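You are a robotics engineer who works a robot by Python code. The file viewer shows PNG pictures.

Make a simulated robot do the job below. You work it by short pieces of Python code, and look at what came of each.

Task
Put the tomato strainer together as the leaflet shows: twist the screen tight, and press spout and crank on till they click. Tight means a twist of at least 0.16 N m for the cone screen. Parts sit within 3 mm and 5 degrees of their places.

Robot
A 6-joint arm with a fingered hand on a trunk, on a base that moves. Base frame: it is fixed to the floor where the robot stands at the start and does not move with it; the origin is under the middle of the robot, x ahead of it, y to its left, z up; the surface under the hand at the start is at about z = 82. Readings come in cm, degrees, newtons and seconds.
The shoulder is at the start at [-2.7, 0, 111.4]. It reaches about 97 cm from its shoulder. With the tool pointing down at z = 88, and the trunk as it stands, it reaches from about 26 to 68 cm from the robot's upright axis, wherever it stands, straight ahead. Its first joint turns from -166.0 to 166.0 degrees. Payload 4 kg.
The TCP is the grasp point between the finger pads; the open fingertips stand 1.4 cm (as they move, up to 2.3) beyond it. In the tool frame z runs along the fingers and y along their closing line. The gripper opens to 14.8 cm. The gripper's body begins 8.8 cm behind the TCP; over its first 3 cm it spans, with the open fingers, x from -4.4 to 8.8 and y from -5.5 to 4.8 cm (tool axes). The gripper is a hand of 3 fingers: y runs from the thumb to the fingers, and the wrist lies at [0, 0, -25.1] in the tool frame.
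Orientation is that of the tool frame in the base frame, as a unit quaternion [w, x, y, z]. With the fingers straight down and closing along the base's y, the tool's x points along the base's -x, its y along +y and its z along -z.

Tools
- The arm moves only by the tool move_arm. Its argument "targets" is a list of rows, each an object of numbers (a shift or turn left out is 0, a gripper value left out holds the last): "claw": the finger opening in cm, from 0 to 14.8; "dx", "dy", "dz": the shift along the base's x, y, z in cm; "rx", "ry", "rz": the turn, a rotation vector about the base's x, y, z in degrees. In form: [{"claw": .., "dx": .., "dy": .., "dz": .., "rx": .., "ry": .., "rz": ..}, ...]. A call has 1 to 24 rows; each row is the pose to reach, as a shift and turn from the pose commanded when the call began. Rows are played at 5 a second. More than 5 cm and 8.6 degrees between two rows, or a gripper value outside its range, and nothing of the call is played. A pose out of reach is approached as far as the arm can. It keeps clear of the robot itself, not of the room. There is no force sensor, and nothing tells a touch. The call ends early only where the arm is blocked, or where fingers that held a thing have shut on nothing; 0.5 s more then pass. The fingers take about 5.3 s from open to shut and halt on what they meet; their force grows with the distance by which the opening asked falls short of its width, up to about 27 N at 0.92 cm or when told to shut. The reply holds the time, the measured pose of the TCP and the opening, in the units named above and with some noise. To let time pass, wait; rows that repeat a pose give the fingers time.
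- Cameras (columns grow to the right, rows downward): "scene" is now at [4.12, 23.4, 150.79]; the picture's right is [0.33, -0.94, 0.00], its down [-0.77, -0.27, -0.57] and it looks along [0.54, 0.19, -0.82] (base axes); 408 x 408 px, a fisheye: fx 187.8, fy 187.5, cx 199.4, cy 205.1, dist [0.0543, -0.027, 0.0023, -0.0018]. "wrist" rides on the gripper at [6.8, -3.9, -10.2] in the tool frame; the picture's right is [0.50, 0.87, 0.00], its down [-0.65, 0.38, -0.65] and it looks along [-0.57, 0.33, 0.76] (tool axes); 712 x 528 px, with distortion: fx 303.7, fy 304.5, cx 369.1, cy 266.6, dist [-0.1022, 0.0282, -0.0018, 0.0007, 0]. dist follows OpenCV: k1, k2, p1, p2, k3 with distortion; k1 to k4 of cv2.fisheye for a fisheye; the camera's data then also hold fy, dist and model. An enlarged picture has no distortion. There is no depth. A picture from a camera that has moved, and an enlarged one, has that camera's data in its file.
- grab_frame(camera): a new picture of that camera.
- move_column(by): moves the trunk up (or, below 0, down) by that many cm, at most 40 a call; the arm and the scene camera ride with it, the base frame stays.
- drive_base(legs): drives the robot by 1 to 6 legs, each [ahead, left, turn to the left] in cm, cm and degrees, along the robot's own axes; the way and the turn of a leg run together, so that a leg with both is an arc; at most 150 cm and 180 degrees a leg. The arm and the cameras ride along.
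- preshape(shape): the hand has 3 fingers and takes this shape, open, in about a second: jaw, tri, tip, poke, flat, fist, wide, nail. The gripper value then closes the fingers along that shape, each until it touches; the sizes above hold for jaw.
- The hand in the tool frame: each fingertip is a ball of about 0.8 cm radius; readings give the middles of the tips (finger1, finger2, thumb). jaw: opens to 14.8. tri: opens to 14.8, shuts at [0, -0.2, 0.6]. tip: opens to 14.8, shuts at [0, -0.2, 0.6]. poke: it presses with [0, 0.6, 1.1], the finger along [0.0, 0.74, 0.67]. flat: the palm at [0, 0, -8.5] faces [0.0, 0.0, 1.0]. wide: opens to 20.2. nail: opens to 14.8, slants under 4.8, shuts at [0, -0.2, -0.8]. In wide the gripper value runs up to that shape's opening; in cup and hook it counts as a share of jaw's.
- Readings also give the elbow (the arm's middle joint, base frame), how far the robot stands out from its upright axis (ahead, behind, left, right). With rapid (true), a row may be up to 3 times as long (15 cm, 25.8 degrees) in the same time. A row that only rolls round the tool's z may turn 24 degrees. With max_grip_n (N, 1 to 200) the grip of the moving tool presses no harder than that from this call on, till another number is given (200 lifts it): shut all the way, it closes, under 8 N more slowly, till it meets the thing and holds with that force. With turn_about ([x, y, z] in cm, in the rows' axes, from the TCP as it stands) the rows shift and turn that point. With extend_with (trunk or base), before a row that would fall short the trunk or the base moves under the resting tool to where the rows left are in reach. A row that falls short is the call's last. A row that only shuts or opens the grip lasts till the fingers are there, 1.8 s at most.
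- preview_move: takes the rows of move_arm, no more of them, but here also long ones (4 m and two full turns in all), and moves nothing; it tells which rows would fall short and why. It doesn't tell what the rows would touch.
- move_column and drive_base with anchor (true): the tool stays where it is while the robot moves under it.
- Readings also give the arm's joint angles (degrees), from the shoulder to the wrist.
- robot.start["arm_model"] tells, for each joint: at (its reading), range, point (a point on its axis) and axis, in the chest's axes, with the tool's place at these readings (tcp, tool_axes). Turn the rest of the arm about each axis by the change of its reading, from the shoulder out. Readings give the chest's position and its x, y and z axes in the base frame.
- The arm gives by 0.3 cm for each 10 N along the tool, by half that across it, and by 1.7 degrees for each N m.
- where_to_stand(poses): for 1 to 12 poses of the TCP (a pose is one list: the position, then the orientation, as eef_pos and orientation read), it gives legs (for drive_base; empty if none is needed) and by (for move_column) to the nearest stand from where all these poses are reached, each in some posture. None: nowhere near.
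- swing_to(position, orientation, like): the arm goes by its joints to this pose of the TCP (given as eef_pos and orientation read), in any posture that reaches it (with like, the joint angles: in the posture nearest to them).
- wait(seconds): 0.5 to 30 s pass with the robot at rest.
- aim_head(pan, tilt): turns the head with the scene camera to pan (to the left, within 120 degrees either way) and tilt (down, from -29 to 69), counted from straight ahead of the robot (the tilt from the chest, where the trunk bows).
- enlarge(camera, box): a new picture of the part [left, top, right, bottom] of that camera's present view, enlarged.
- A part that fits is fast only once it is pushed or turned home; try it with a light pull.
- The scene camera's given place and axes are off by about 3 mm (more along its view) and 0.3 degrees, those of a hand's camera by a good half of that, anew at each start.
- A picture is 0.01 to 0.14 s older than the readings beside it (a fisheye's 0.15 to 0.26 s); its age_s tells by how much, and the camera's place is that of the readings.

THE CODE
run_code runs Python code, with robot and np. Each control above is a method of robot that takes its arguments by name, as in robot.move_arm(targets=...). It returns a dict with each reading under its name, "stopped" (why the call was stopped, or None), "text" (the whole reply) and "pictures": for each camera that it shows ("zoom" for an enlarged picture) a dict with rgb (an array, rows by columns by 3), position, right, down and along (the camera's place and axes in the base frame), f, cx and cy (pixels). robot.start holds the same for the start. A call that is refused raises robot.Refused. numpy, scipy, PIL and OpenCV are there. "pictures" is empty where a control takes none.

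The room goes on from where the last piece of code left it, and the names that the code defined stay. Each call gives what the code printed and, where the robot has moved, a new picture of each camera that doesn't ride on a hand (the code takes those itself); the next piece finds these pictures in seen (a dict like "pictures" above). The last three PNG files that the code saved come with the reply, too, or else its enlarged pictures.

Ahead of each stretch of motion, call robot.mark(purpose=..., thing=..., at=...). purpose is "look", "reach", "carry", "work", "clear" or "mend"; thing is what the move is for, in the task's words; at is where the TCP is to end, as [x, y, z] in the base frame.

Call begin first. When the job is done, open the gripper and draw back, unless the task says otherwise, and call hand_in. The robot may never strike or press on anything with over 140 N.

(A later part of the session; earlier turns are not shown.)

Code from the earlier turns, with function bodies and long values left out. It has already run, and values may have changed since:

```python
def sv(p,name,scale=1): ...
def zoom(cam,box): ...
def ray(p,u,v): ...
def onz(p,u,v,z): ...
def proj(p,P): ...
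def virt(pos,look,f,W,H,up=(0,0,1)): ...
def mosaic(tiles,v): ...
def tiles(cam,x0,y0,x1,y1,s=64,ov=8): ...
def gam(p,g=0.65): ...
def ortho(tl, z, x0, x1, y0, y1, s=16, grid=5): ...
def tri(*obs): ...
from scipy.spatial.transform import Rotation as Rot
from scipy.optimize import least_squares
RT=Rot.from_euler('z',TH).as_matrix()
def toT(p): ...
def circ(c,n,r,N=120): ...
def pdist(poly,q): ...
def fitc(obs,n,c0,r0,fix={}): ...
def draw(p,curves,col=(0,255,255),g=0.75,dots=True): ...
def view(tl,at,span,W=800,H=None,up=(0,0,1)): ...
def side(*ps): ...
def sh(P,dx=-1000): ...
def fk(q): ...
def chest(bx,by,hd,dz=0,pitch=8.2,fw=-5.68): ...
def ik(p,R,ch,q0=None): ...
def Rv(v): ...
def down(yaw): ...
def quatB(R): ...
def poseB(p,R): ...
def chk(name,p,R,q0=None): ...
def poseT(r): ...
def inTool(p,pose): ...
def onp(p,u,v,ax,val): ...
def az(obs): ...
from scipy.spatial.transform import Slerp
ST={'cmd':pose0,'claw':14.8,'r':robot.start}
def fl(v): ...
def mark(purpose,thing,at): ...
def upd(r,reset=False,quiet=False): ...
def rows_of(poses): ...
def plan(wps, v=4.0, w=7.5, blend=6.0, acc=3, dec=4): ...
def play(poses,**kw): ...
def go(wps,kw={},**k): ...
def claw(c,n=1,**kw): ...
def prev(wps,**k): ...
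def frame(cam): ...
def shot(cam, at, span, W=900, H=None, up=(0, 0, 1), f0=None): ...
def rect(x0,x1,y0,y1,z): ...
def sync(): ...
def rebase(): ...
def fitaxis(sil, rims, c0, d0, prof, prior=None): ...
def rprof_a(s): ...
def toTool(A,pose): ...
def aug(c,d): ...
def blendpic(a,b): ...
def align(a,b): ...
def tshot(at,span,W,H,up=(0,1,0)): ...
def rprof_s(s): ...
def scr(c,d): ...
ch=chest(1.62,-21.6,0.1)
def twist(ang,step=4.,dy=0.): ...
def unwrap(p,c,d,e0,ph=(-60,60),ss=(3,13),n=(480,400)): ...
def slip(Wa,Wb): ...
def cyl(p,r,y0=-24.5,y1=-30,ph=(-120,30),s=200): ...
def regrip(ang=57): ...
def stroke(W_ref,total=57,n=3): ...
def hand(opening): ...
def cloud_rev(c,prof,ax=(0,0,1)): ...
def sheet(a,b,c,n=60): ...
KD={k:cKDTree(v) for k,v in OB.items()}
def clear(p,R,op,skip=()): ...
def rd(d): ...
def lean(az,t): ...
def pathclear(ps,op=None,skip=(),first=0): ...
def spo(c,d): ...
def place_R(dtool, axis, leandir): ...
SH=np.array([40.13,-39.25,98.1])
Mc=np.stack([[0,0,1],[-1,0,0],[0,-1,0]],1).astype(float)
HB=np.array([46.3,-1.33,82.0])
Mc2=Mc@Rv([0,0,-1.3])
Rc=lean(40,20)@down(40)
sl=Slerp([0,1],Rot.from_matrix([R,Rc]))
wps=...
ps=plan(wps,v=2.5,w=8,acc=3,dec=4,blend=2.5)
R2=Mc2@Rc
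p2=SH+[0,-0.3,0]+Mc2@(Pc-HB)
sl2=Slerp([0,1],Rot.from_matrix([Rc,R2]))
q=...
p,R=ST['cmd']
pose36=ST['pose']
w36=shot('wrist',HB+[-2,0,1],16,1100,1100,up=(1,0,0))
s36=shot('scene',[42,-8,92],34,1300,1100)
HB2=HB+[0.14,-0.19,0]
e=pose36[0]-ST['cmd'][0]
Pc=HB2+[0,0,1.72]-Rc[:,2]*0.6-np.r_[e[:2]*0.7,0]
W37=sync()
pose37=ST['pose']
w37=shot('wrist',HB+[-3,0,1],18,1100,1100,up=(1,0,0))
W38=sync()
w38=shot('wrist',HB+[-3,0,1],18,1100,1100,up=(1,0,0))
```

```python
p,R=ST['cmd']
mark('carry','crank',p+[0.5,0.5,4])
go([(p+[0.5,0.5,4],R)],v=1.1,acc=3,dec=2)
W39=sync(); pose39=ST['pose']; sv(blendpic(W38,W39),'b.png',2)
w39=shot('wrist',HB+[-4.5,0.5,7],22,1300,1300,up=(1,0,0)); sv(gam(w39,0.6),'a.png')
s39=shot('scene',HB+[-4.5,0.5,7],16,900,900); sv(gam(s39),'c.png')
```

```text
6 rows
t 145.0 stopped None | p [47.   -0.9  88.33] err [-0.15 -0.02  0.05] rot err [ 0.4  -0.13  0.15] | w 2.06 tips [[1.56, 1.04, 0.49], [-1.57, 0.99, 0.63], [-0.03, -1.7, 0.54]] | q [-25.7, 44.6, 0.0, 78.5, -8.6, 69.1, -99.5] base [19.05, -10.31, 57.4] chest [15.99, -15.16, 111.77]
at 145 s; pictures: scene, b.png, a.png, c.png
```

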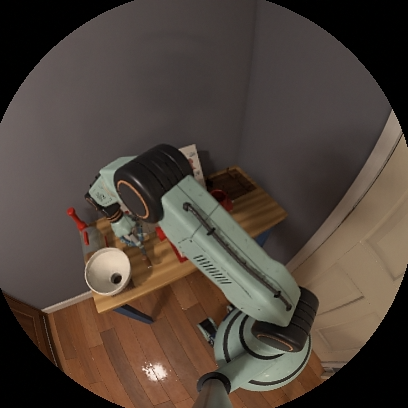

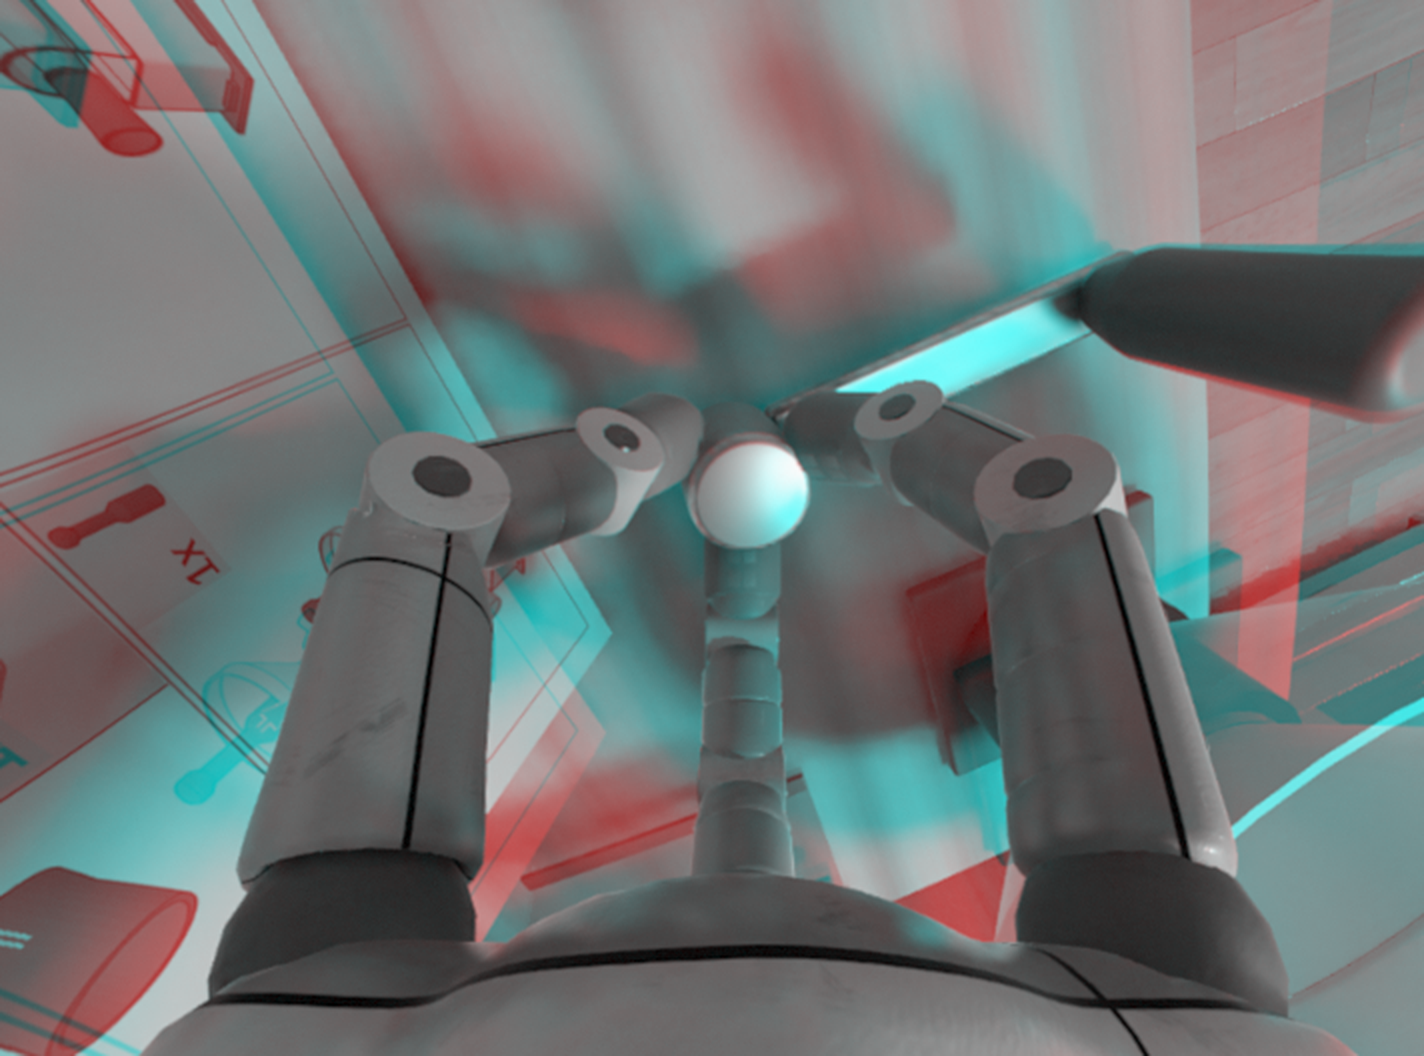

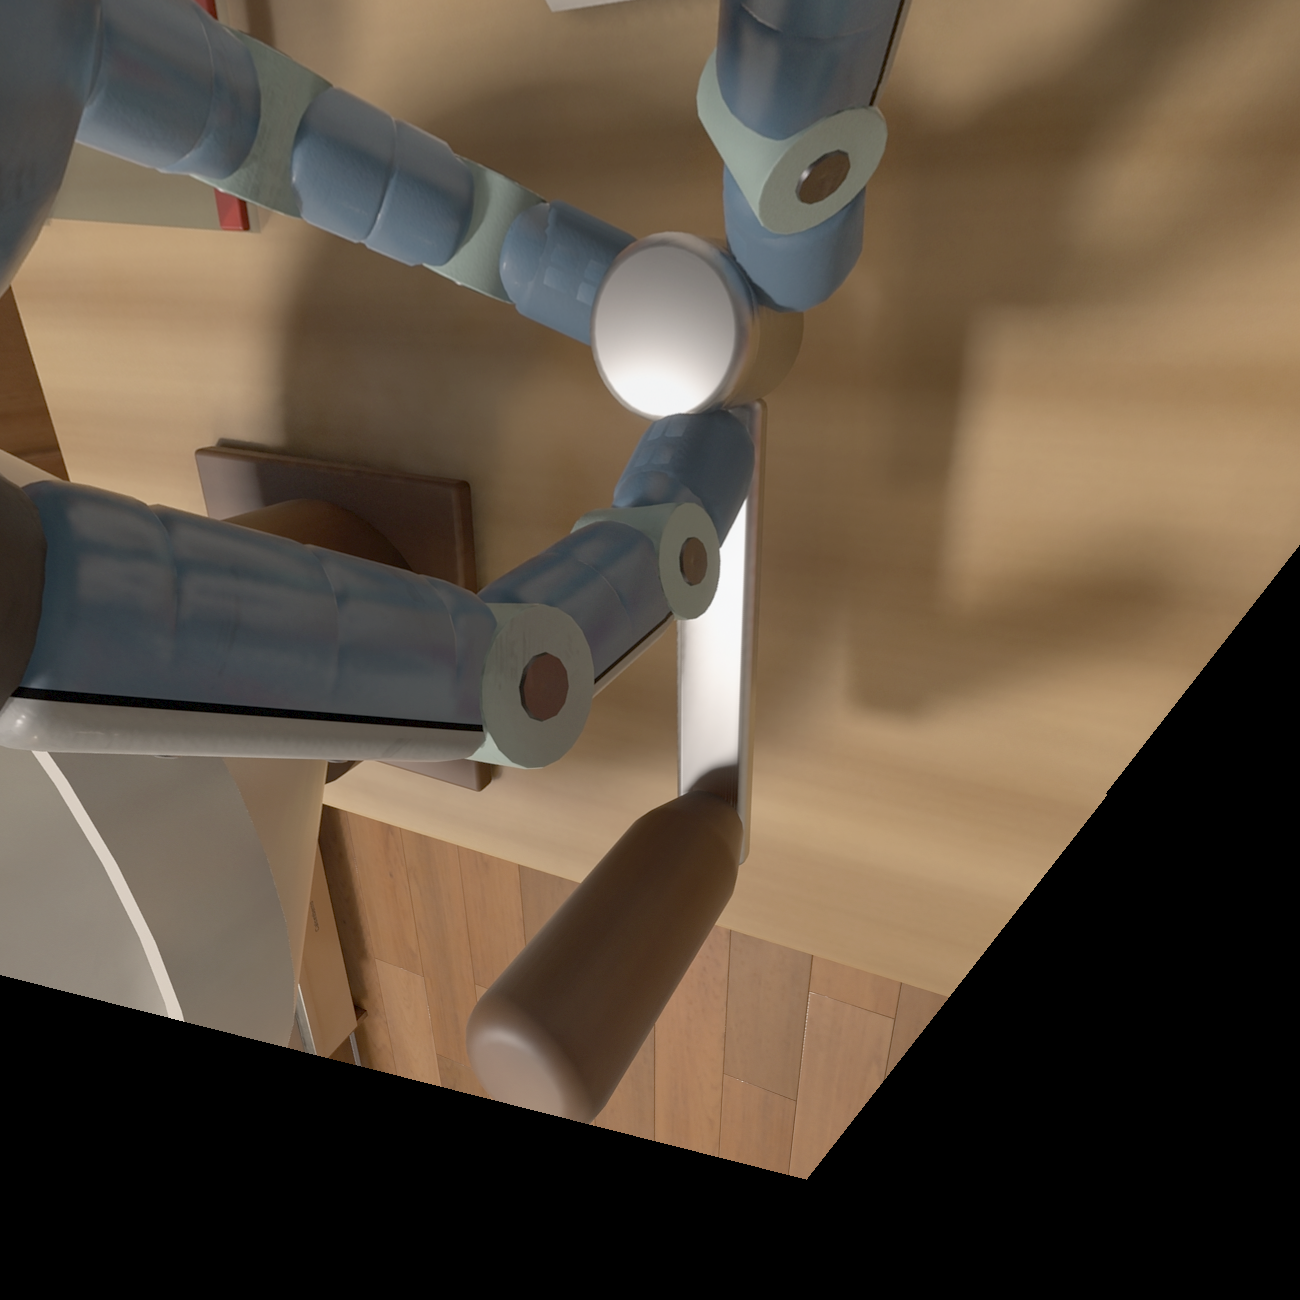

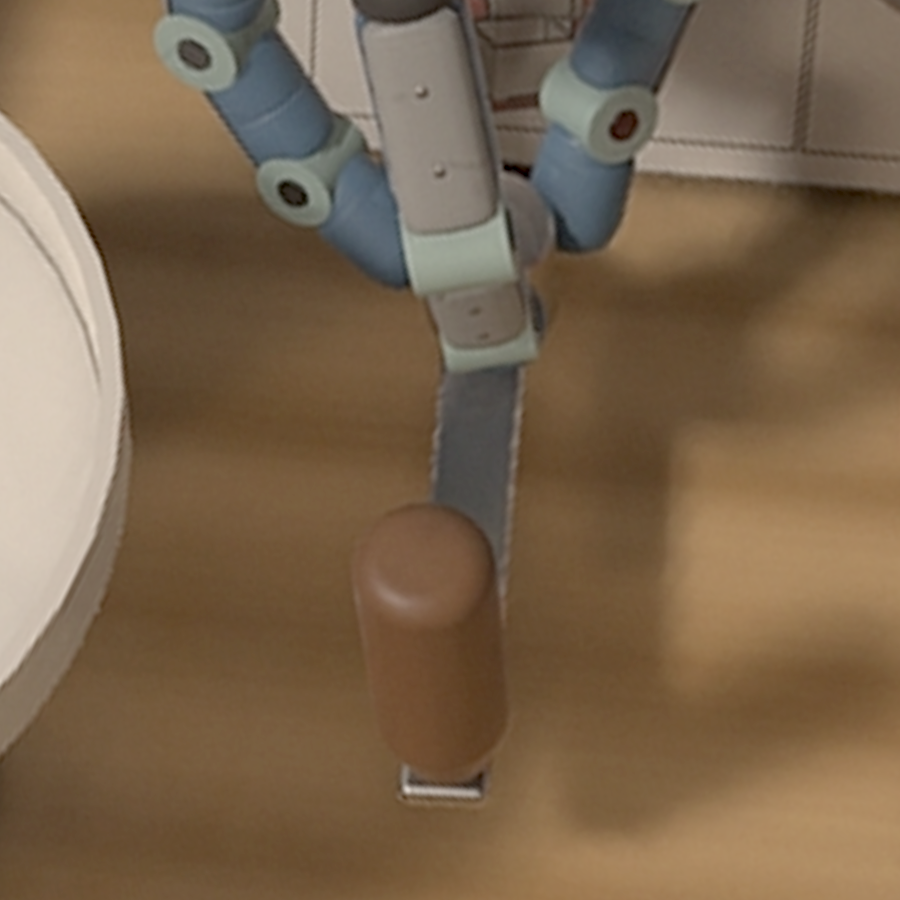

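```python
def fitcrank(p,top,bot,hs,c0,R0,arm=(),L=9.75,rh=1.1,free=False):
    def get(x): return np.array(c0)+x[:3],Rv(x[3:6]*5)@R0
    def f(x):
        c,R=get(x); k=np.linalg.norm(c-p['position'])/p['f']; out=[]
        for C,P in((circ(c+R[:,2]*2.62,R[:,2],1.29,240),top),(circ(c+R[:,2]*0.03,R[:,2],1.3,240),bot)):
            pl=proj(p,C); out+=[k*pdist(pl,np.array(q,float)) for q in P]
        for q in hs:
            o,d=ray(p,*q); n=np.cross(d,R[:,2]); n/=np.linalg.norm(n); out.append(abs((c-R[:,0]*L-o)@n)-rh)
        for q,(y,z) in arm:
            o,d=ray(p,*q); n=np.cross(d,R[:,0]); n/=np.linalg.norm(n); out.append((c+R@[0,y,z]-o)@n)
        return np.r_[out,1e-3*x]
    s=least_squares(f,np.zeros(6)+1e-3); c,R=get(s.x); print(c,np.degrees(Rot.from_matrix(R).as_rotvec()),np.round(s.fun[:-6],2)); return c,R
k=1/0.85
K37=fitcrank(w37,[(u*k,v*k) for u,v in[(371,300),(392,245),(445,221),(385,352),(443,384)]],[(u*k,v*k) for u,v in[(557,298),(545,255),(545,340)]],[(u*k,v*k) for u,v in[(405,792),(330,905),(515,850),(490,925)]],HB2,Rv([0,0,1.3]),arm=[((447*k,400*k),(0.78,0.55)),((456*k,720*k),(0.78,0.55)),((530*k,400*k),(-0.78,0.05)),((530*k,760*k),(-0.78,0.05))])
K39=fitcrank(w39,[(591,330),(612,262),(672,231),(605,385),(655,418)],[(803,330),(795,360),(775,390)],[(620,840),(500,975),(725,910),(610,1095)],HB2+[0.4,0.5,4],Rv([0,0,1.3]),arm=[((678,640),(0.78,0.55)),((680,785),(0.78,0.55)),((767,420),(-0.78,0.05)),((750,820),(-0.78,0.05))])
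for K,po in((K37,pose37),(K39,pose39)):
    ck=po[1].T@(K[0]-po[0]); Rk=po[1].T@K[1]; print(ck,Rk[:,2],np.degrees(np.arccos(-Rk[2,2])))
```

```text
[46.39 -1.51 82.08] [0.65 0.66 1.46] [-0.01 -0.02 -0.02  0.03  0.01 -0.02  0.04 -0.01  0.09  0.07  0.04  0.12 -0.01 -0.02  0.01  0.03]
[46.68 -1.01 85.92] [-2.58  3.08  2.3 ] [-0.01 -0.   -0.    0.04 -0.    0.03  0.    0.    0.09  0.05  0.07  0.06 -0.02 -0.06  0.02  0.07]
[-0.61 -0.07  2.19] [ 0.33 -0.02 -0.94] 19.599405952787652
[-0.5   0.03  2.3 ] [ 0.27  0.   -0.96] 15.616574819069216
at 145 s; pictures: none, as the robot has not moved
```

```python
def crankpose(c,e,ldir=None):
    R=Mc@Rk.T; l=-R[:,2].copy(); l[1]=0; l/=np.linalg.norm(l)
    R=Rv(np.cross([0,-1,0],l)*e)@R; return np.array(c,float)-R@ck,R
CK=np.array([[-x,0,0.3,0.9] for x in np.arange(0,10.6,1)]+[[-9.75,0,z,1.2] for z in np.arange(1,7,1)]+[[0,0,1.3,1.6]])
def crankclear(ps):
    out={}
    for i,(p,R,c) in enumerate(ps):
        X=(CK[:,:3]@Rk.T+ck)@R.T+p
        for k,t in KD.items():
            v=(t.query(X)[0]-CK[:,3]).min()
            if k not in out or v<out[k][0]: out[k]=(round(float(v),1),i)
    print('crank',{k:v for k,v in out.items() if v[0]<8})
KD.pop('handle',None)
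p,R=ST['cmd']; pA,RA=crankpose(SH+[0,-1.6,4.0],24); print(pA,rd(clear(pA,RA,2.1)))
sl2=Slerp([0,1],Rot.from_matrix([R,RA]))
for sg in(1,-1):
    f=lambda t: sl2(t).as_matrix()@Rv([0,0,sg*360*t]); q=ST['r']['joint angles']
    for t in np.linspace(0,1,12): q=ik(p+(pA-p)*t+[0,0,15*np.sin(np.pi*t)],f(t),ch,q)[0]
    print(sg,np.round(q))
q=ST['r']['joint angles']
for t in np.linspace(0,1,12): q=ik(p+(pA-p)*t+[0,0,15*np.sin(np.pi*t)],sl2(t).as_matrix(),ch,q)[0]
print(0,np.round(q))
```

```text
[ 39.51 -42.95 102.98] {'body': 4.3, 'right': 2.4}
1 [ 54.  32.   0. 102.  55.  87.  78.]
-1 [  54.   32.    0.  102.   55.   87. -642.]
0 [  54.   32.    0.  102.   55.   87. -282.]
at 145 s; pictures: none, as the robot has not moved
```

```python
f=lambda t: sl2(t).as_matrix()@Rv([0,0,360*t])
wps=[([48,0.5,103],R),([47,-3,112],f(0.1)),([45,-14,117],f(0.3)),([43,-26,119],f(0.5)),([41.5,-37,118],f(0.7)),([40,-43,112],f(0.9)),(pA,RA)]
ps=plan(wps,v=3.2,w=8.0,acc=3,dec=5,blend=6); print(len(ps)); m=pathclear(ps,2.1,('table',)); crankclear(ps)
q=ST['r']['joint angles']
for a,b,c in ps[::4]: q=chk('',a,b,q)
print(robot.preview_move(targets=rows_of(ps[:len(ps)//2]))['text'])
```

```text
46
{'leaflet': (4.6, 0), 'hopper': (4.6, 0), 'body': (4.3, 45), 'right': (2.4, 45)}
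crank {'leaflet': (6.3, 0), 'hopper': (3.7, 2), 'body': (3.6, 45)}
               [-26.  44.   0.  78.  -9.  71. -99.] 0.0 elbow [ 27.94  -9.02 131.68] wrist [ 53.77   4.73 112.9 ]
               [ -27.   37.    0.   71.   -8.   85. -100.] 0.0 elbow [ 25.26 -10.   135.54] wrist [ 54.35   5.56 124.57]
               [-25.  23.   0.  76.  -8.  85. -76.] 0.0 elbow [ 19.77 -14.01 141.69] wrist [ 50.68   0.62 135.43]
               [-18.  12.   0.  86.  -4.  78. -53.] 0.0 elbow [ 14.76 -18.01 145.24] wrist [ 47.26  -7.13 139.42]
               [-10.   2.   0.  96.  -2.  68. -30.] 0.0 elbow [  8.97 -20.71 147.56] wrist [ 42.64 -14.42 141.59]
               [  4.  -4.   0. 101.  11.  66. -18.] 0.0 elbow [  5.71 -21.69 148.32] wrist [ 39.91 -23.98 142.49]
               [ 18.  -7.   0. 106.  23.  63.  -7.] 0.0 elbow [  3.73 -21.41 148.63] wrist [ 36.09 -32.26 142.  ]
               [ 33.  -2.   0. 105.  36.  71.   5.] 0.0 elbow [  6.22 -22.87 148.2 ] wrist [ 34.46 -41.57 140.34]
               [ 43.   3.   0. 105.  45.  75.  22.] 0.0 elbow [  8.41 -25.6  147.5 ] wrist [ 31.91 -48.97 136.98]
               [ 50.  12.   0. 102.  49.  83.  43.] 0.0 elbow [ 11.56 -30.51 145.61] wrist [ 31.38 -55.7  132.12]
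               [ 53.  21.   0. 102.  53.  87.  64.] 0.0 elbow [ 13.87 -35.41 142.96] wrist [ 29.97 -60.28 124.77]
               [ 54.  31.   0. 102.  55.  87.  77.] 0.0 elbow [ 16.45 -39.71 139.25] wrist [ 29.89 -62.16 116.36]
every row is in reach
fingertips at the last pose, as now bent (base frame): [[42.4, 25.8, 118.5], [44.9, 24.0, 117.7], [42.0, 22.8, 117.5]]
at 145 s; pictures: scene
```

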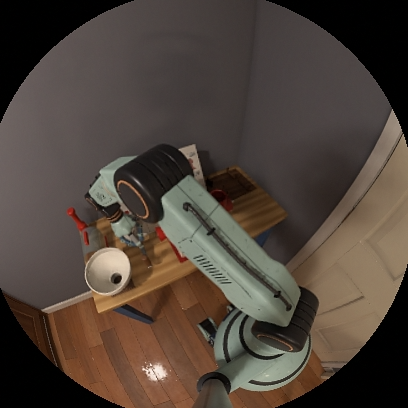

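```python
mark('carry','crank',pA); play(ps)
W40=sync(); pose40=ST['pose']; sv(blendpic(W39,W40),'a.png',2)
def wallgap():
    r=ST['r']; bT=RT.T@np.r_[r['robot x, y, heading'][:2],0]; P,Rr=ST['pose']; wr=P-Rr[:,2]*25.1; y=bT[1]-r['stands out'][3]+0.06
    print('wrist',wr,'rightmost',round(y,2),'beyond wrist',round(wr[1]-y,2))
wallgap()
w40=shot('wrist',SH+[0,1,1],14,1100,1100); sv(draw(w40,[circ(SH,[0,1,0],0.55),circ([40.13,-36.65,98.1],[0,1,0],3.3)]),'b.png')
s40=shot('scene',SH+[0,-1,0],20,1000,1000); sv(draw(s40,[circ(SH,[0,1,0],0.55)]),'c.png')
```

```text
t 150.0 stopped None | p [ 43.31 -23.32 118.43] err [-0.15 -0.02 -0.02] rot err [-0.12 -0.17 -0.23] | w 2.03 tips [[1.67, 0.93, 0.48], [-1.57, 0.99, 0.63], [-0.03, -1.7, 0.54]] | q [11.1, -5.9, 0.0, 104.4, 16.9, 63.6, -12.1] base [19.05, -10.31, 57.4] chest [16.11, -15.26, 111.87]
t 155.0 stopped None | p [ 39.58 -42.94 103.1 ] err [0.08 0.   0.12] rot err [ 0.17 -0.03 -0.09] | w 1.96 tips [[1.67, 0.93, 0.48], [-1.53, 0.8, 0.61], [-0.03, -1.82, 0.6]] | q [53.7, 31.7, 0.0, 101.8, 55.4, 87.0, 78.5] base [19.05, -10.31, 57.4] chest [16.12, -15.24, 111.88]
wrist [ 29.93 -62.25 115.9 ] rightmost -68.14 beyond wrist 5.89
at 155 s; pictures: scene, a.png, b.png, c.png
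```

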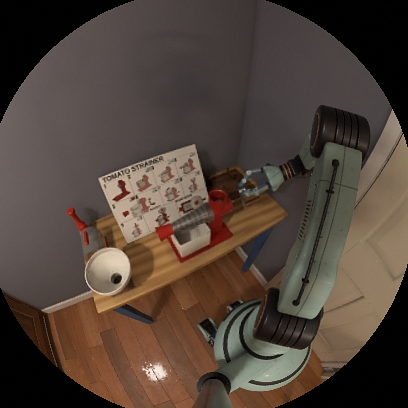

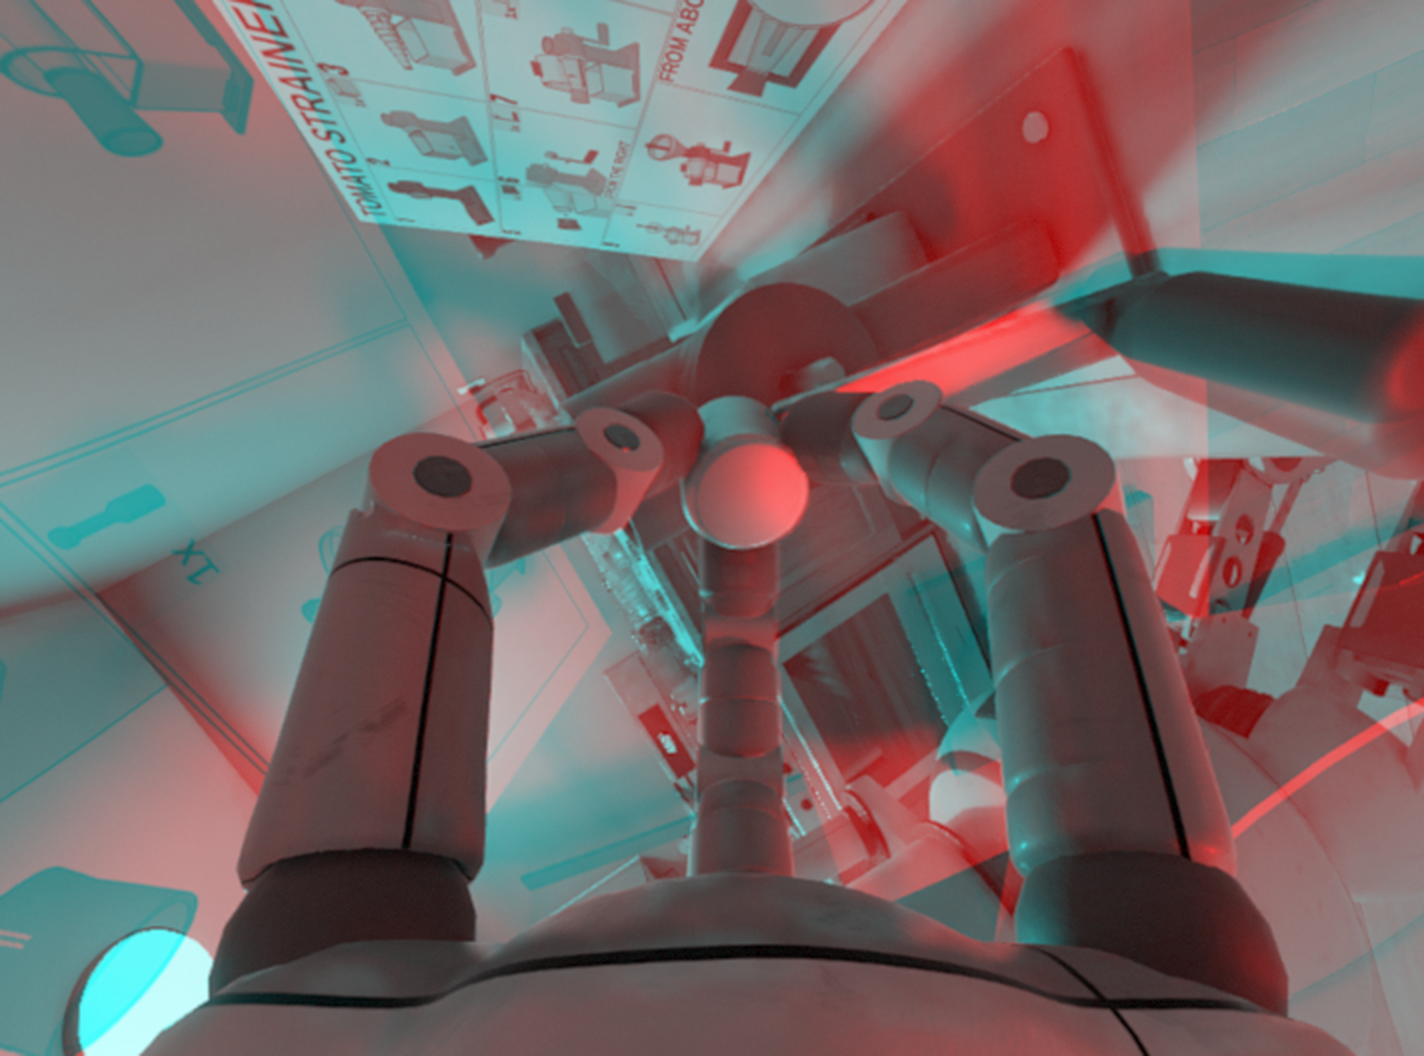

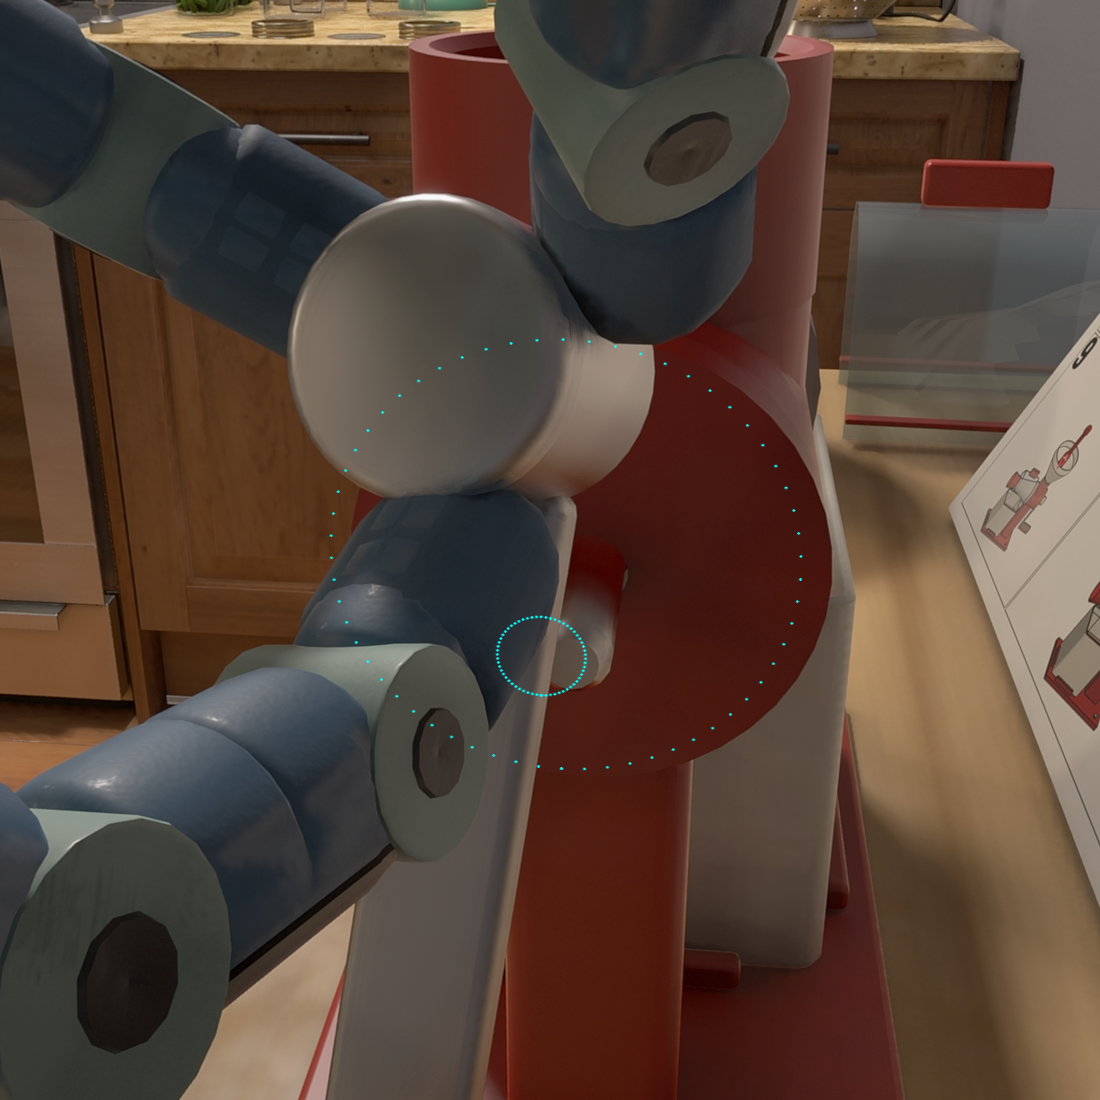

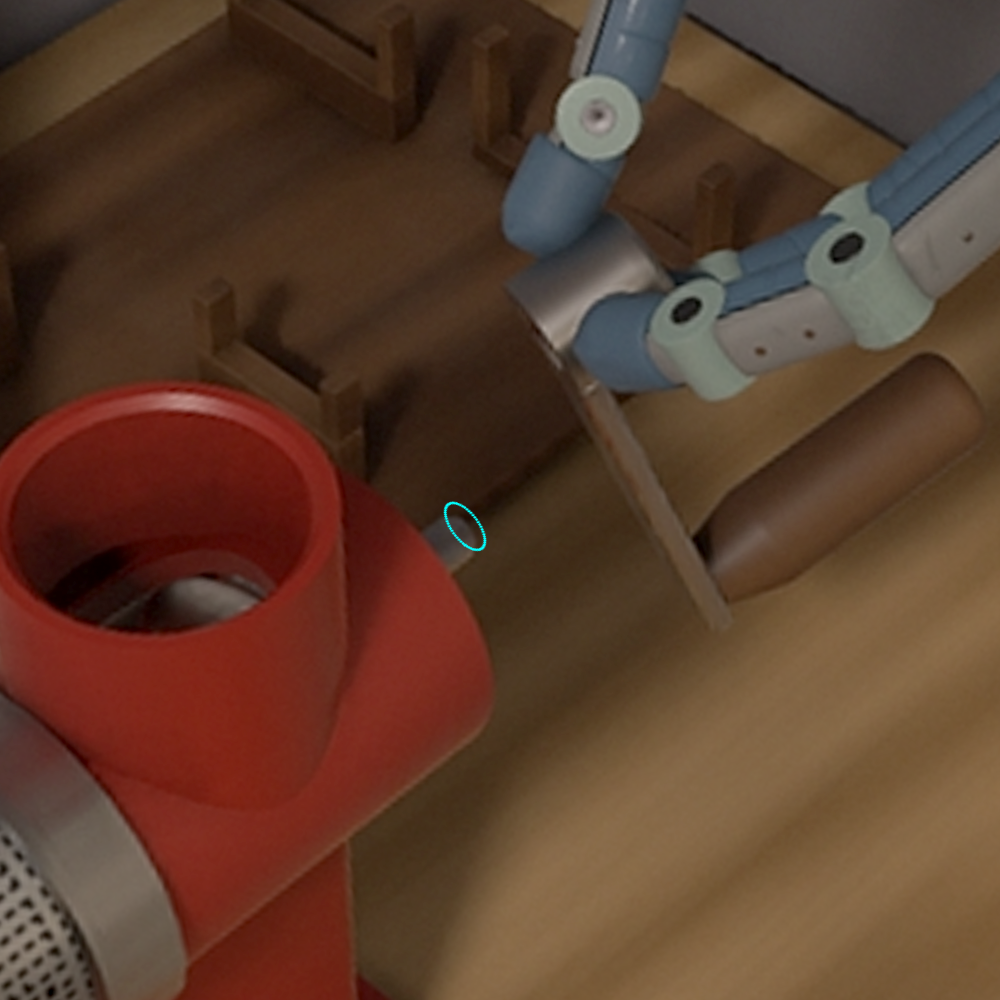

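```python
def j6axis(q):
    q2=np.array(q,float); R0=fk(q2)[1]; q2[5]+=1; v=Rot.from_matrix(fk(q2)[1]@R0.T).as_rotvec(); a=ch[1]@v/np.linalg.norm(v)
    q2=np.array(q,float); q2[4]+=1; v=Rot.from_matrix(fk(q2)[1]@R0.T).as_rotvec(); return a,ch[1]@v/np.linalg.norm(v)
print(j6axis([-41.1,47.2,0,93.5,-52.5,101.9,-21.7]),'ext +y 4.75; +x',45.1+1.62-39.33)
print(j6axis(ST['r']['joint angles']),ST['r']['stands out'])
def kshot():
    P,Rr=ST['pose']; at=pose39[1].T@(HB+[-4.5,0.5,7]-pose39[0]); return shot('wrist',P+Rr@at,22,1300,1300,up=Rr@pose39[1].T@[1,0,0])
k40=kshot(); sv(gam(k40,0.55),'a.png')
```

```text
(array([-0.93,  0.05, -0.37]), array([ 0.36,  0.42, -0.83])) ext +y 4.75; +x 7.390000000000001
(array([ 0.87, -0.12,  0.48]), array([ 0.33, -0.58, -0.74])) [42.3, 28.5, 35.8, 46.6]
at 155 s; pictures: a.png
```

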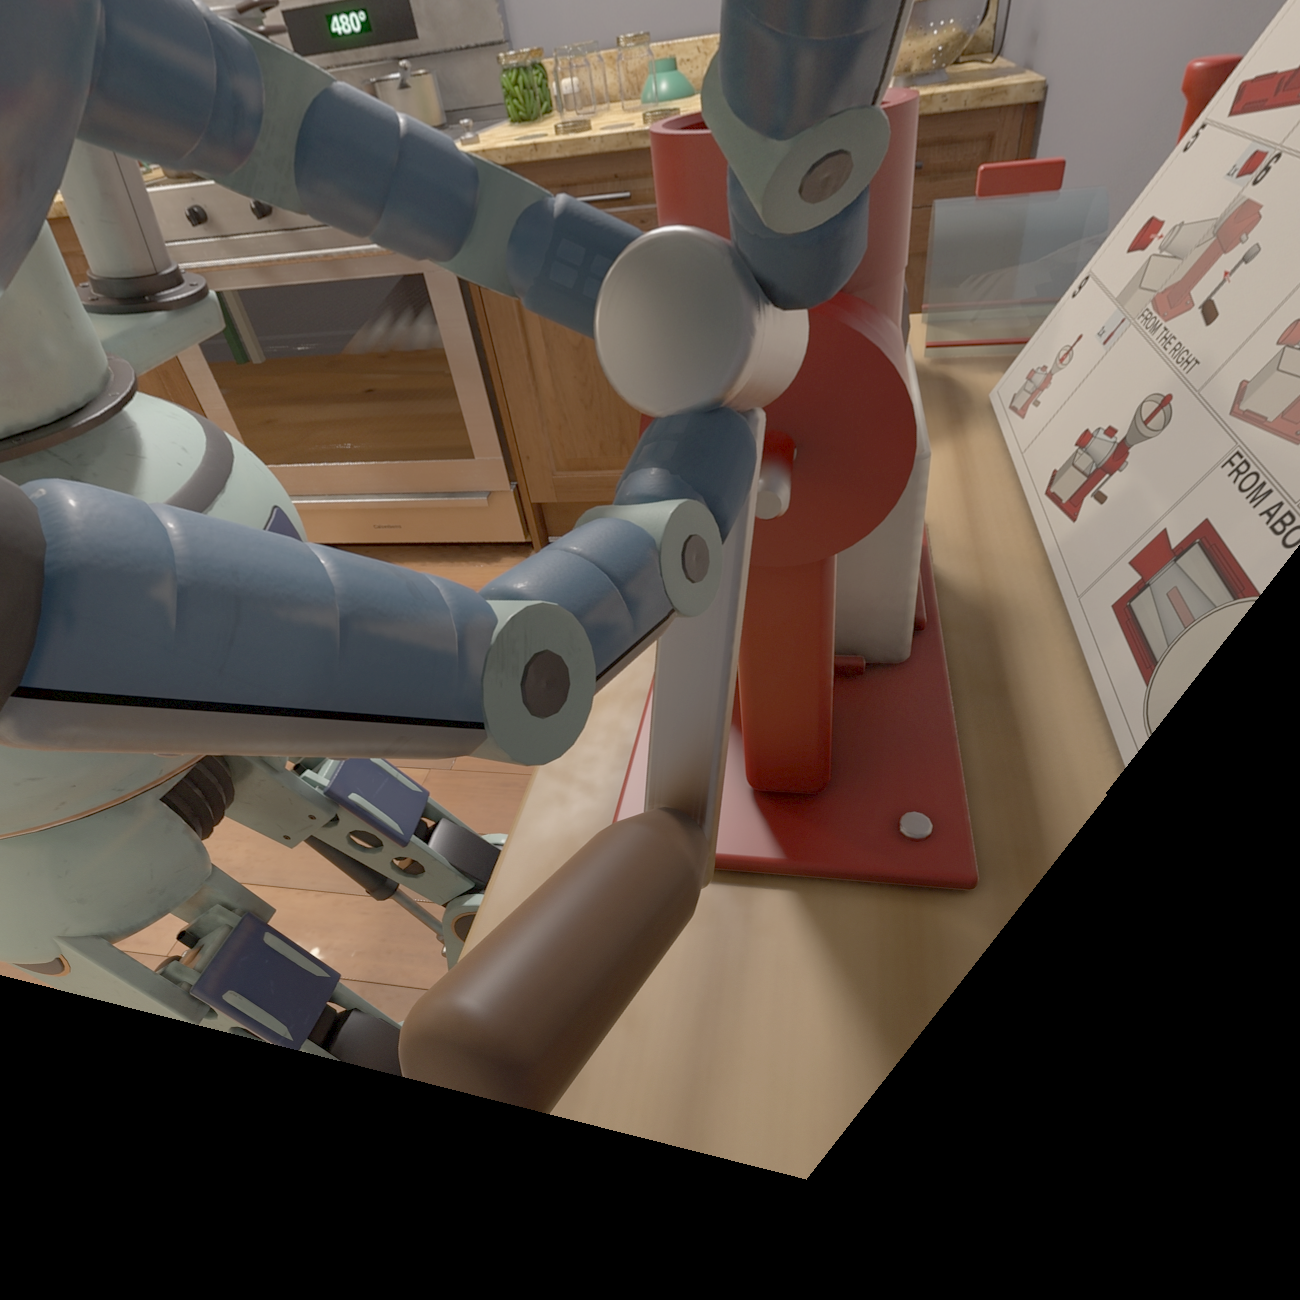

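```python
K40=fitcrank(k40,[(595,325),(617,255),(677,225),(609,381),(657,417)],[(808,325),(801,362),(780,395)],[(605,835),(470,950),(680,930),(570,1085)],pose40[0]+pose40[1]@ck,pose40[1]@Rk,arm=[((659,640),(0.78,0.55)),((646,800),(0.78,0.55)),((764,440),(-0.78,0.05)),((717,840),(-0.78,0.05))],rh=1.17)
ck0,Rk0=ck,Rk
ck=pose40[1].T@(K40[0]-pose40[0]); Rk=pose40[1].T@K40[1]; print(ck,Rk[:,2],np.degrees(np.arccos(-Rk[2,2])),np.degrees(Rot.from_matrix(Rk@Rk0.T).as_rotvec()))
bk=fitc([(w40,[(720,362),(775,410),(815,480),(832,560),(818,640),(780,702),(720,750),(650,770),(575,770),(353,530)])],[0,1,0],[40.4,-36.65,98.1],3.3); print(bk)
bk=fitc([(w40,[(720,362),(775,410),(815,480),(832,560),(818,640),(780,702),(720,750),(650,770),(575,770),(353,530)])],[0,1,0],[40.4,-36.65,98.1],3.3,{1:-36.7}); print(bk)
print('plate corner',onz(k40,975,882,82.8),'bolt',onz(k40,916,824,83.1))
print('shaft',onp(w40,566,652,1,-39.25),onp(w40,628,575,1,-36.7))
def crk(c,R): return [circ(c,R[:,2],1.3),circ(c+R[:,2]*2.65,R[:,2],1.3),circ(c-R[:,0]*9.75+R[:,2]*2,R[:,2],1.17),circ(c-R[:,0]*9.75+R[:,2]*7,R[:,2],1.17)]
sv(draw(s40,crk(*K40)),'a.png')
```

```text
[ 40.23 -41.   102.22] [ 44.08 -56.6   64.71] [-0.03  0.02  0.   -0.01  0.02  0.01 -0.02 -0.02 -0.09  0.02 -0.05  0.01 -0.04 -0.03  0.02  0.06]
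[-0.28 -0.02  2.19] [ 0.22 -0.04 -0.98] 12.701400075348236 [-3.    3.12  2.75]
(array([ 41.49, -49.2 , 103.99,   1.08]), 3.0099370476125946)
(array([ 40.52, -36.7 ,  98.16,   3.38]), 3.009936668967711)
plate corner [ 46.92 -37.78  82.8 ] bolt [ 45.14 -35.72  83.1 ]
shaft [ 40.44 -39.25  98.18] [ 41.06 -36.7   98.06]
at 155 s; pictures: a.png
```

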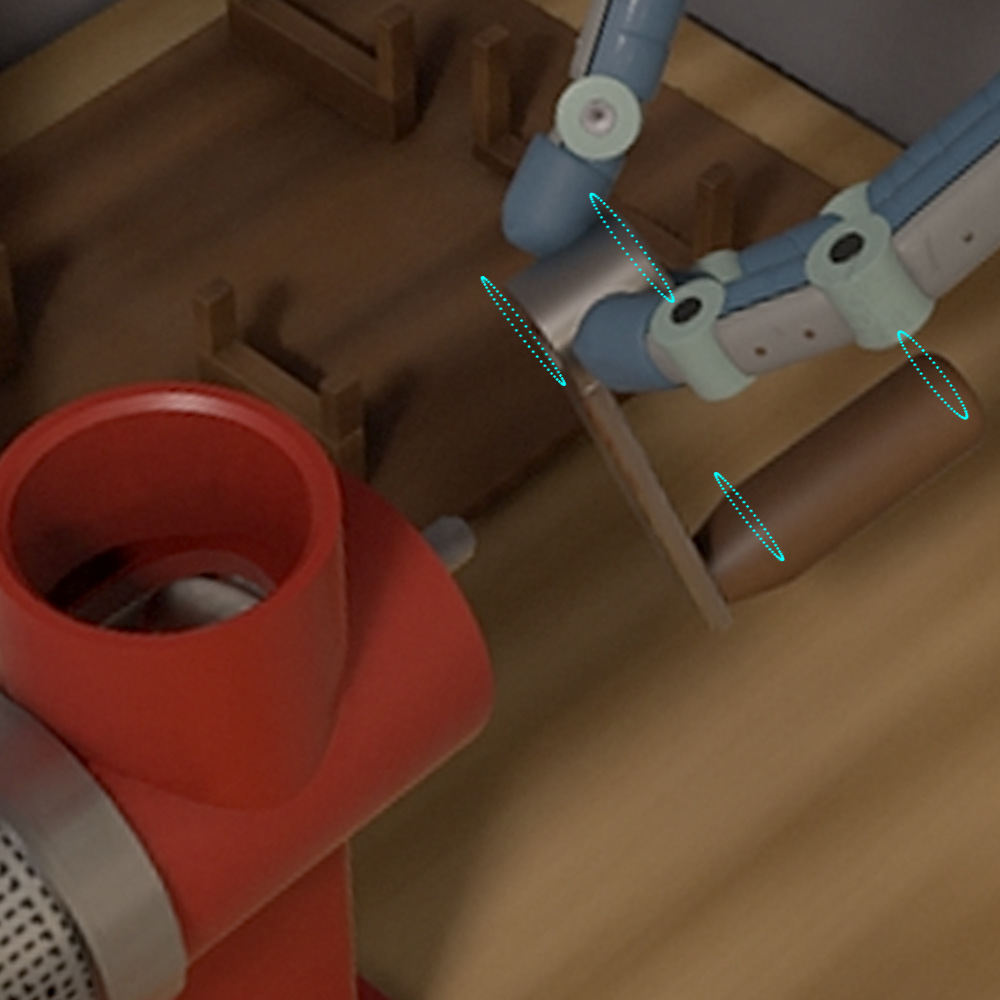

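```python
SHW=np.array([40.47,-39.05,98.15]); off=pose40[0]-ST['cmd'][0]; print(off)
pB,RB=crankpose(SHW+[0,-0.65,0]-off,10); pM,RM=crankpose(SHW+[0,-1.1,1.2]-off,15)
ps=plan([(pM,RM),(pB,RB)],v=0.9,w=3,acc=2,dec=3,blend=1); print(len(ps),[round((a-b[:,2]*25.1)[1],2) for a,b,c in ps]); crankclear(ps)
mark('carry','crank',pB); play(ps)
W41=sync(); pose41=ST['pose']; wallgap(); Ke=(pose41[0]+pose41[1]@ck,pose41[1]@Rk); print(Ke[0])
sv(blendpic(W40,W41),'a.png',1.5)
BK=circ([40.5,-36.7,98.15],[0,1,0],3.37)
w41=shot('wrist',SHW,12,900,900); s41=shot('scene',SH,10,900,900); sv(side(draw(w41,crk(*Ke)+[BK]),draw(s41,crk(*Ke)[:2]+[circ(SH,[0,1,0],0.55)])),'b.png')
s41w=shot('scene',[36,-62,106],30,900,900); sv(gam(s41w),'c.png')
```

```text
[0.01 0.08 0.17]
8 [np.float64(-62.58), np.float64(-63.13), np.float64(-63.62), np.float64(-64.07), np.float64(-64.47), np.float64(-64.76), np.float64(-64.97), np.float64(-65.06)]
crank {'body': (2.8, 7)}
t 156.9 stopped None | p [ 39.96 -41.87  98.29] err [-0.01  0.04 -0.02] rot err [-0.05 -0.01  0.36] | w 1.96 tips [[1.7, 0.82, 0.5], [-1.5, 0.89, 0.52], [-0.03, -1.82, 0.6]] | q [51.8, 48.0, 0.0, 92.4, 57.3, 100.2, 71.9] base [19.05, -10.31, 57.4] chest [16.12, -15.24, 111.87]
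wrist [ 32.52 -65.05 104.54] rightmost -70.64 beyond wrist 5.59
[ 40.29 -39.7   98.07]
at 157 s; pictures: scene, a.png, b.png, c.png
```

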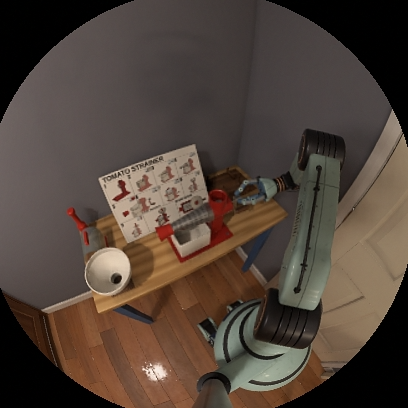

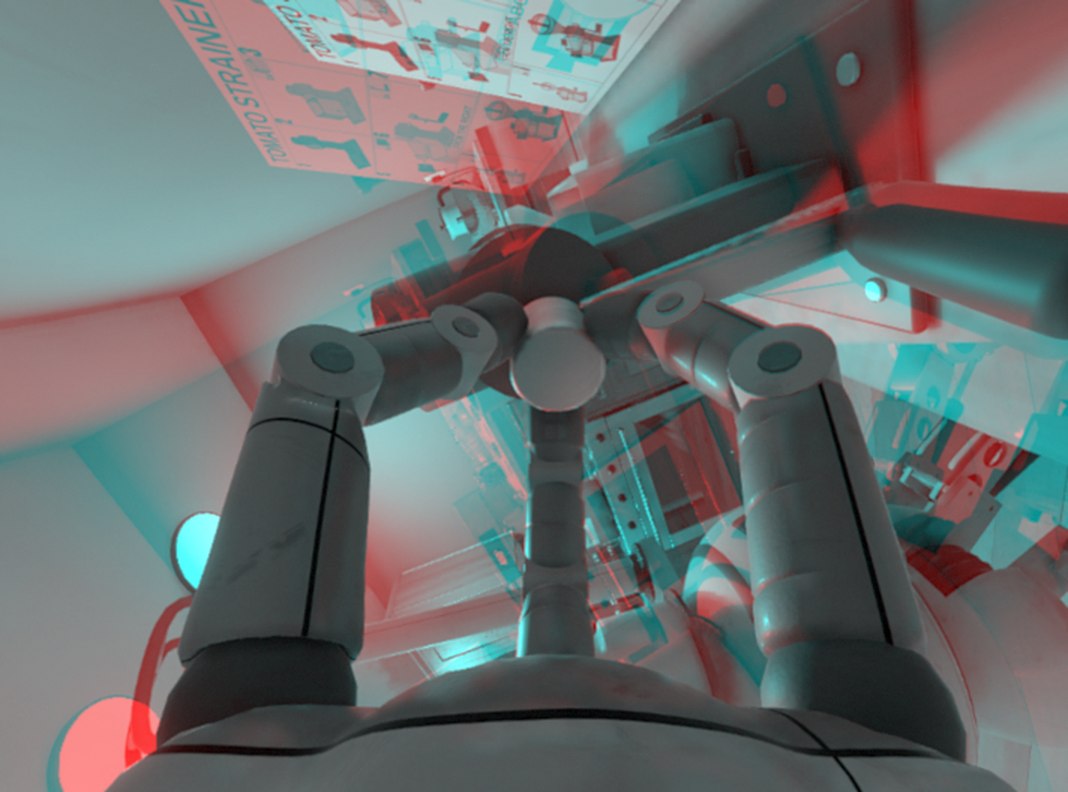

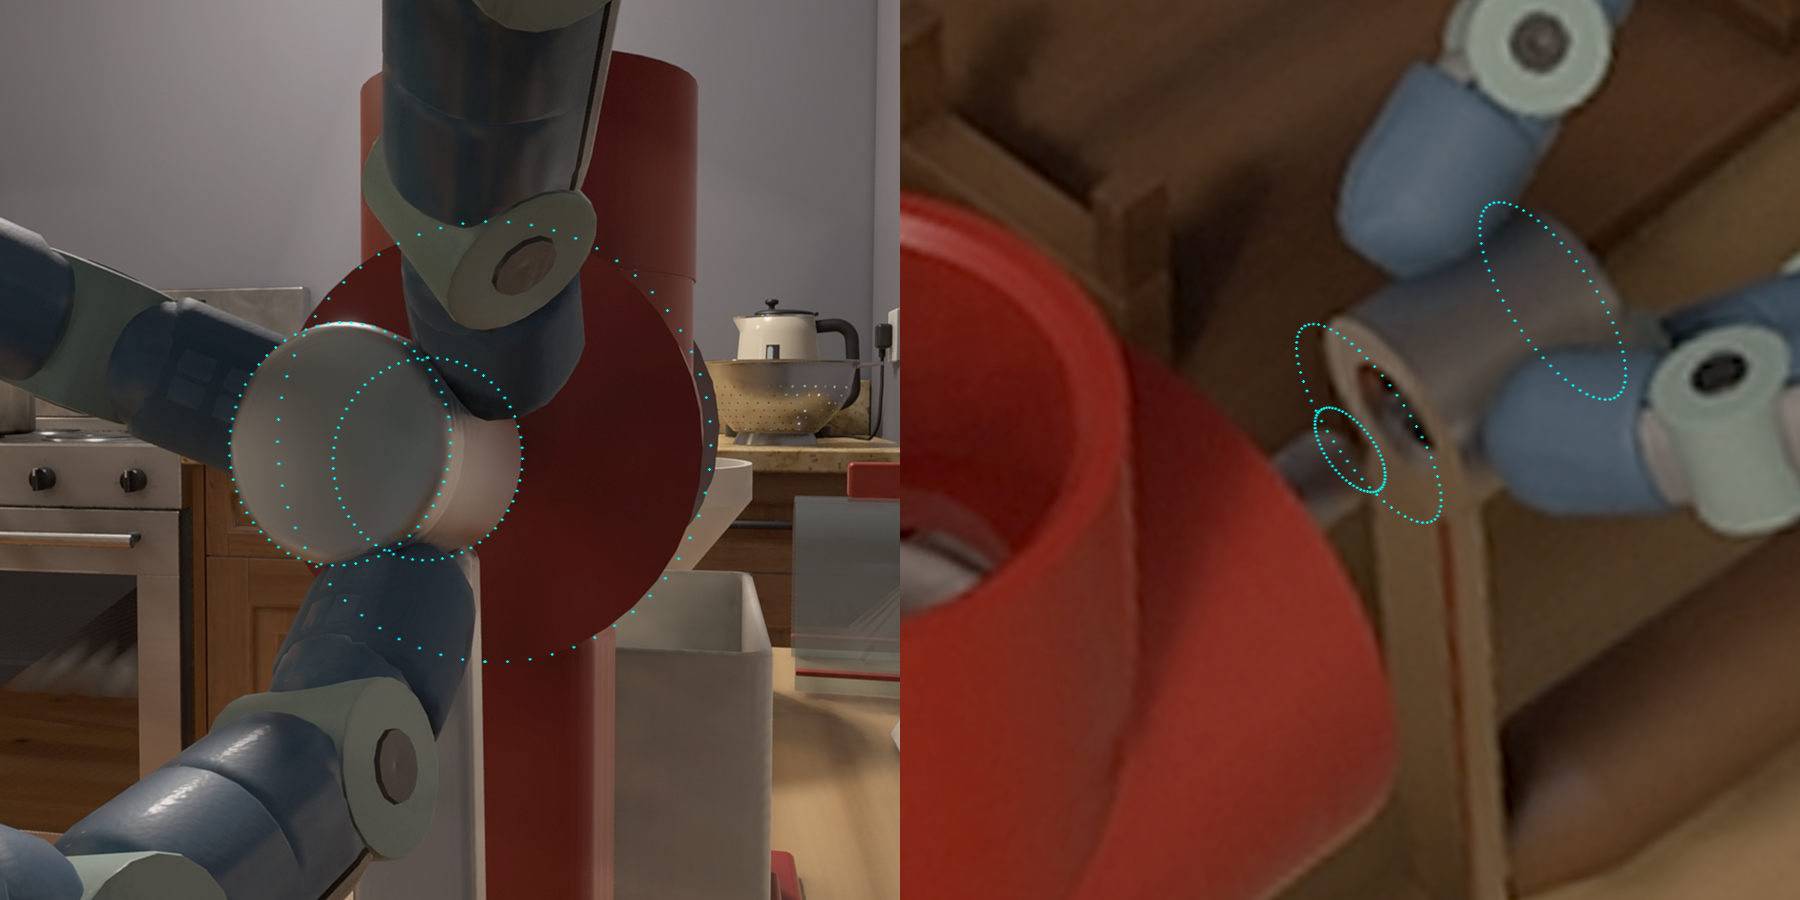

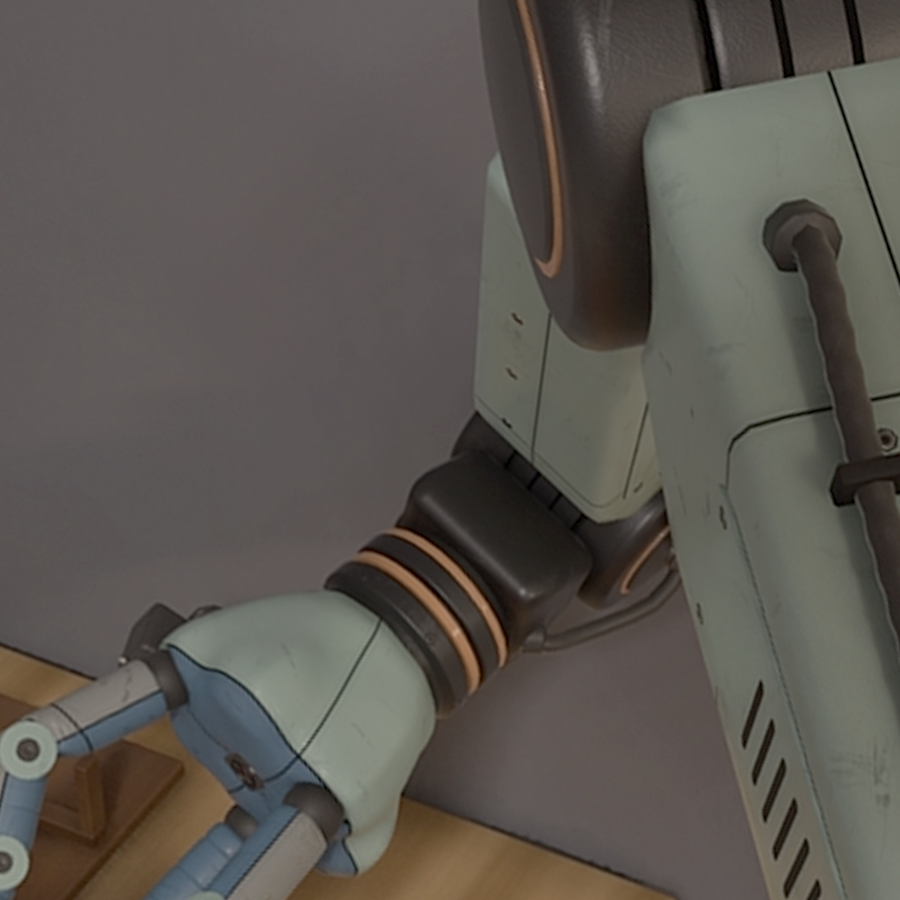

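```python
import inspect
f=sync()
w=shot('wrist',[40.3,-39.0,98.1],10,1000,1000)
s=shot('scene',[40.2,-39.0,97],18,900,900)
sv(w,'a.png'); sv(s,'b.png'); sv(frame('scene'),'c.png',2)
print(f['position'],ST['pose'])
```

```text
[ 43.83 -54.12  98.82] (array([ 39.81, -41.83,  98.39]), array([[ 0.6 , -0.74,  0.29],
       [-0.38,  0.06,  0.93],
       [-0.71, -0.67, -0.24]]))
at 157 s; pictures: a.png, b.png, c.png
```

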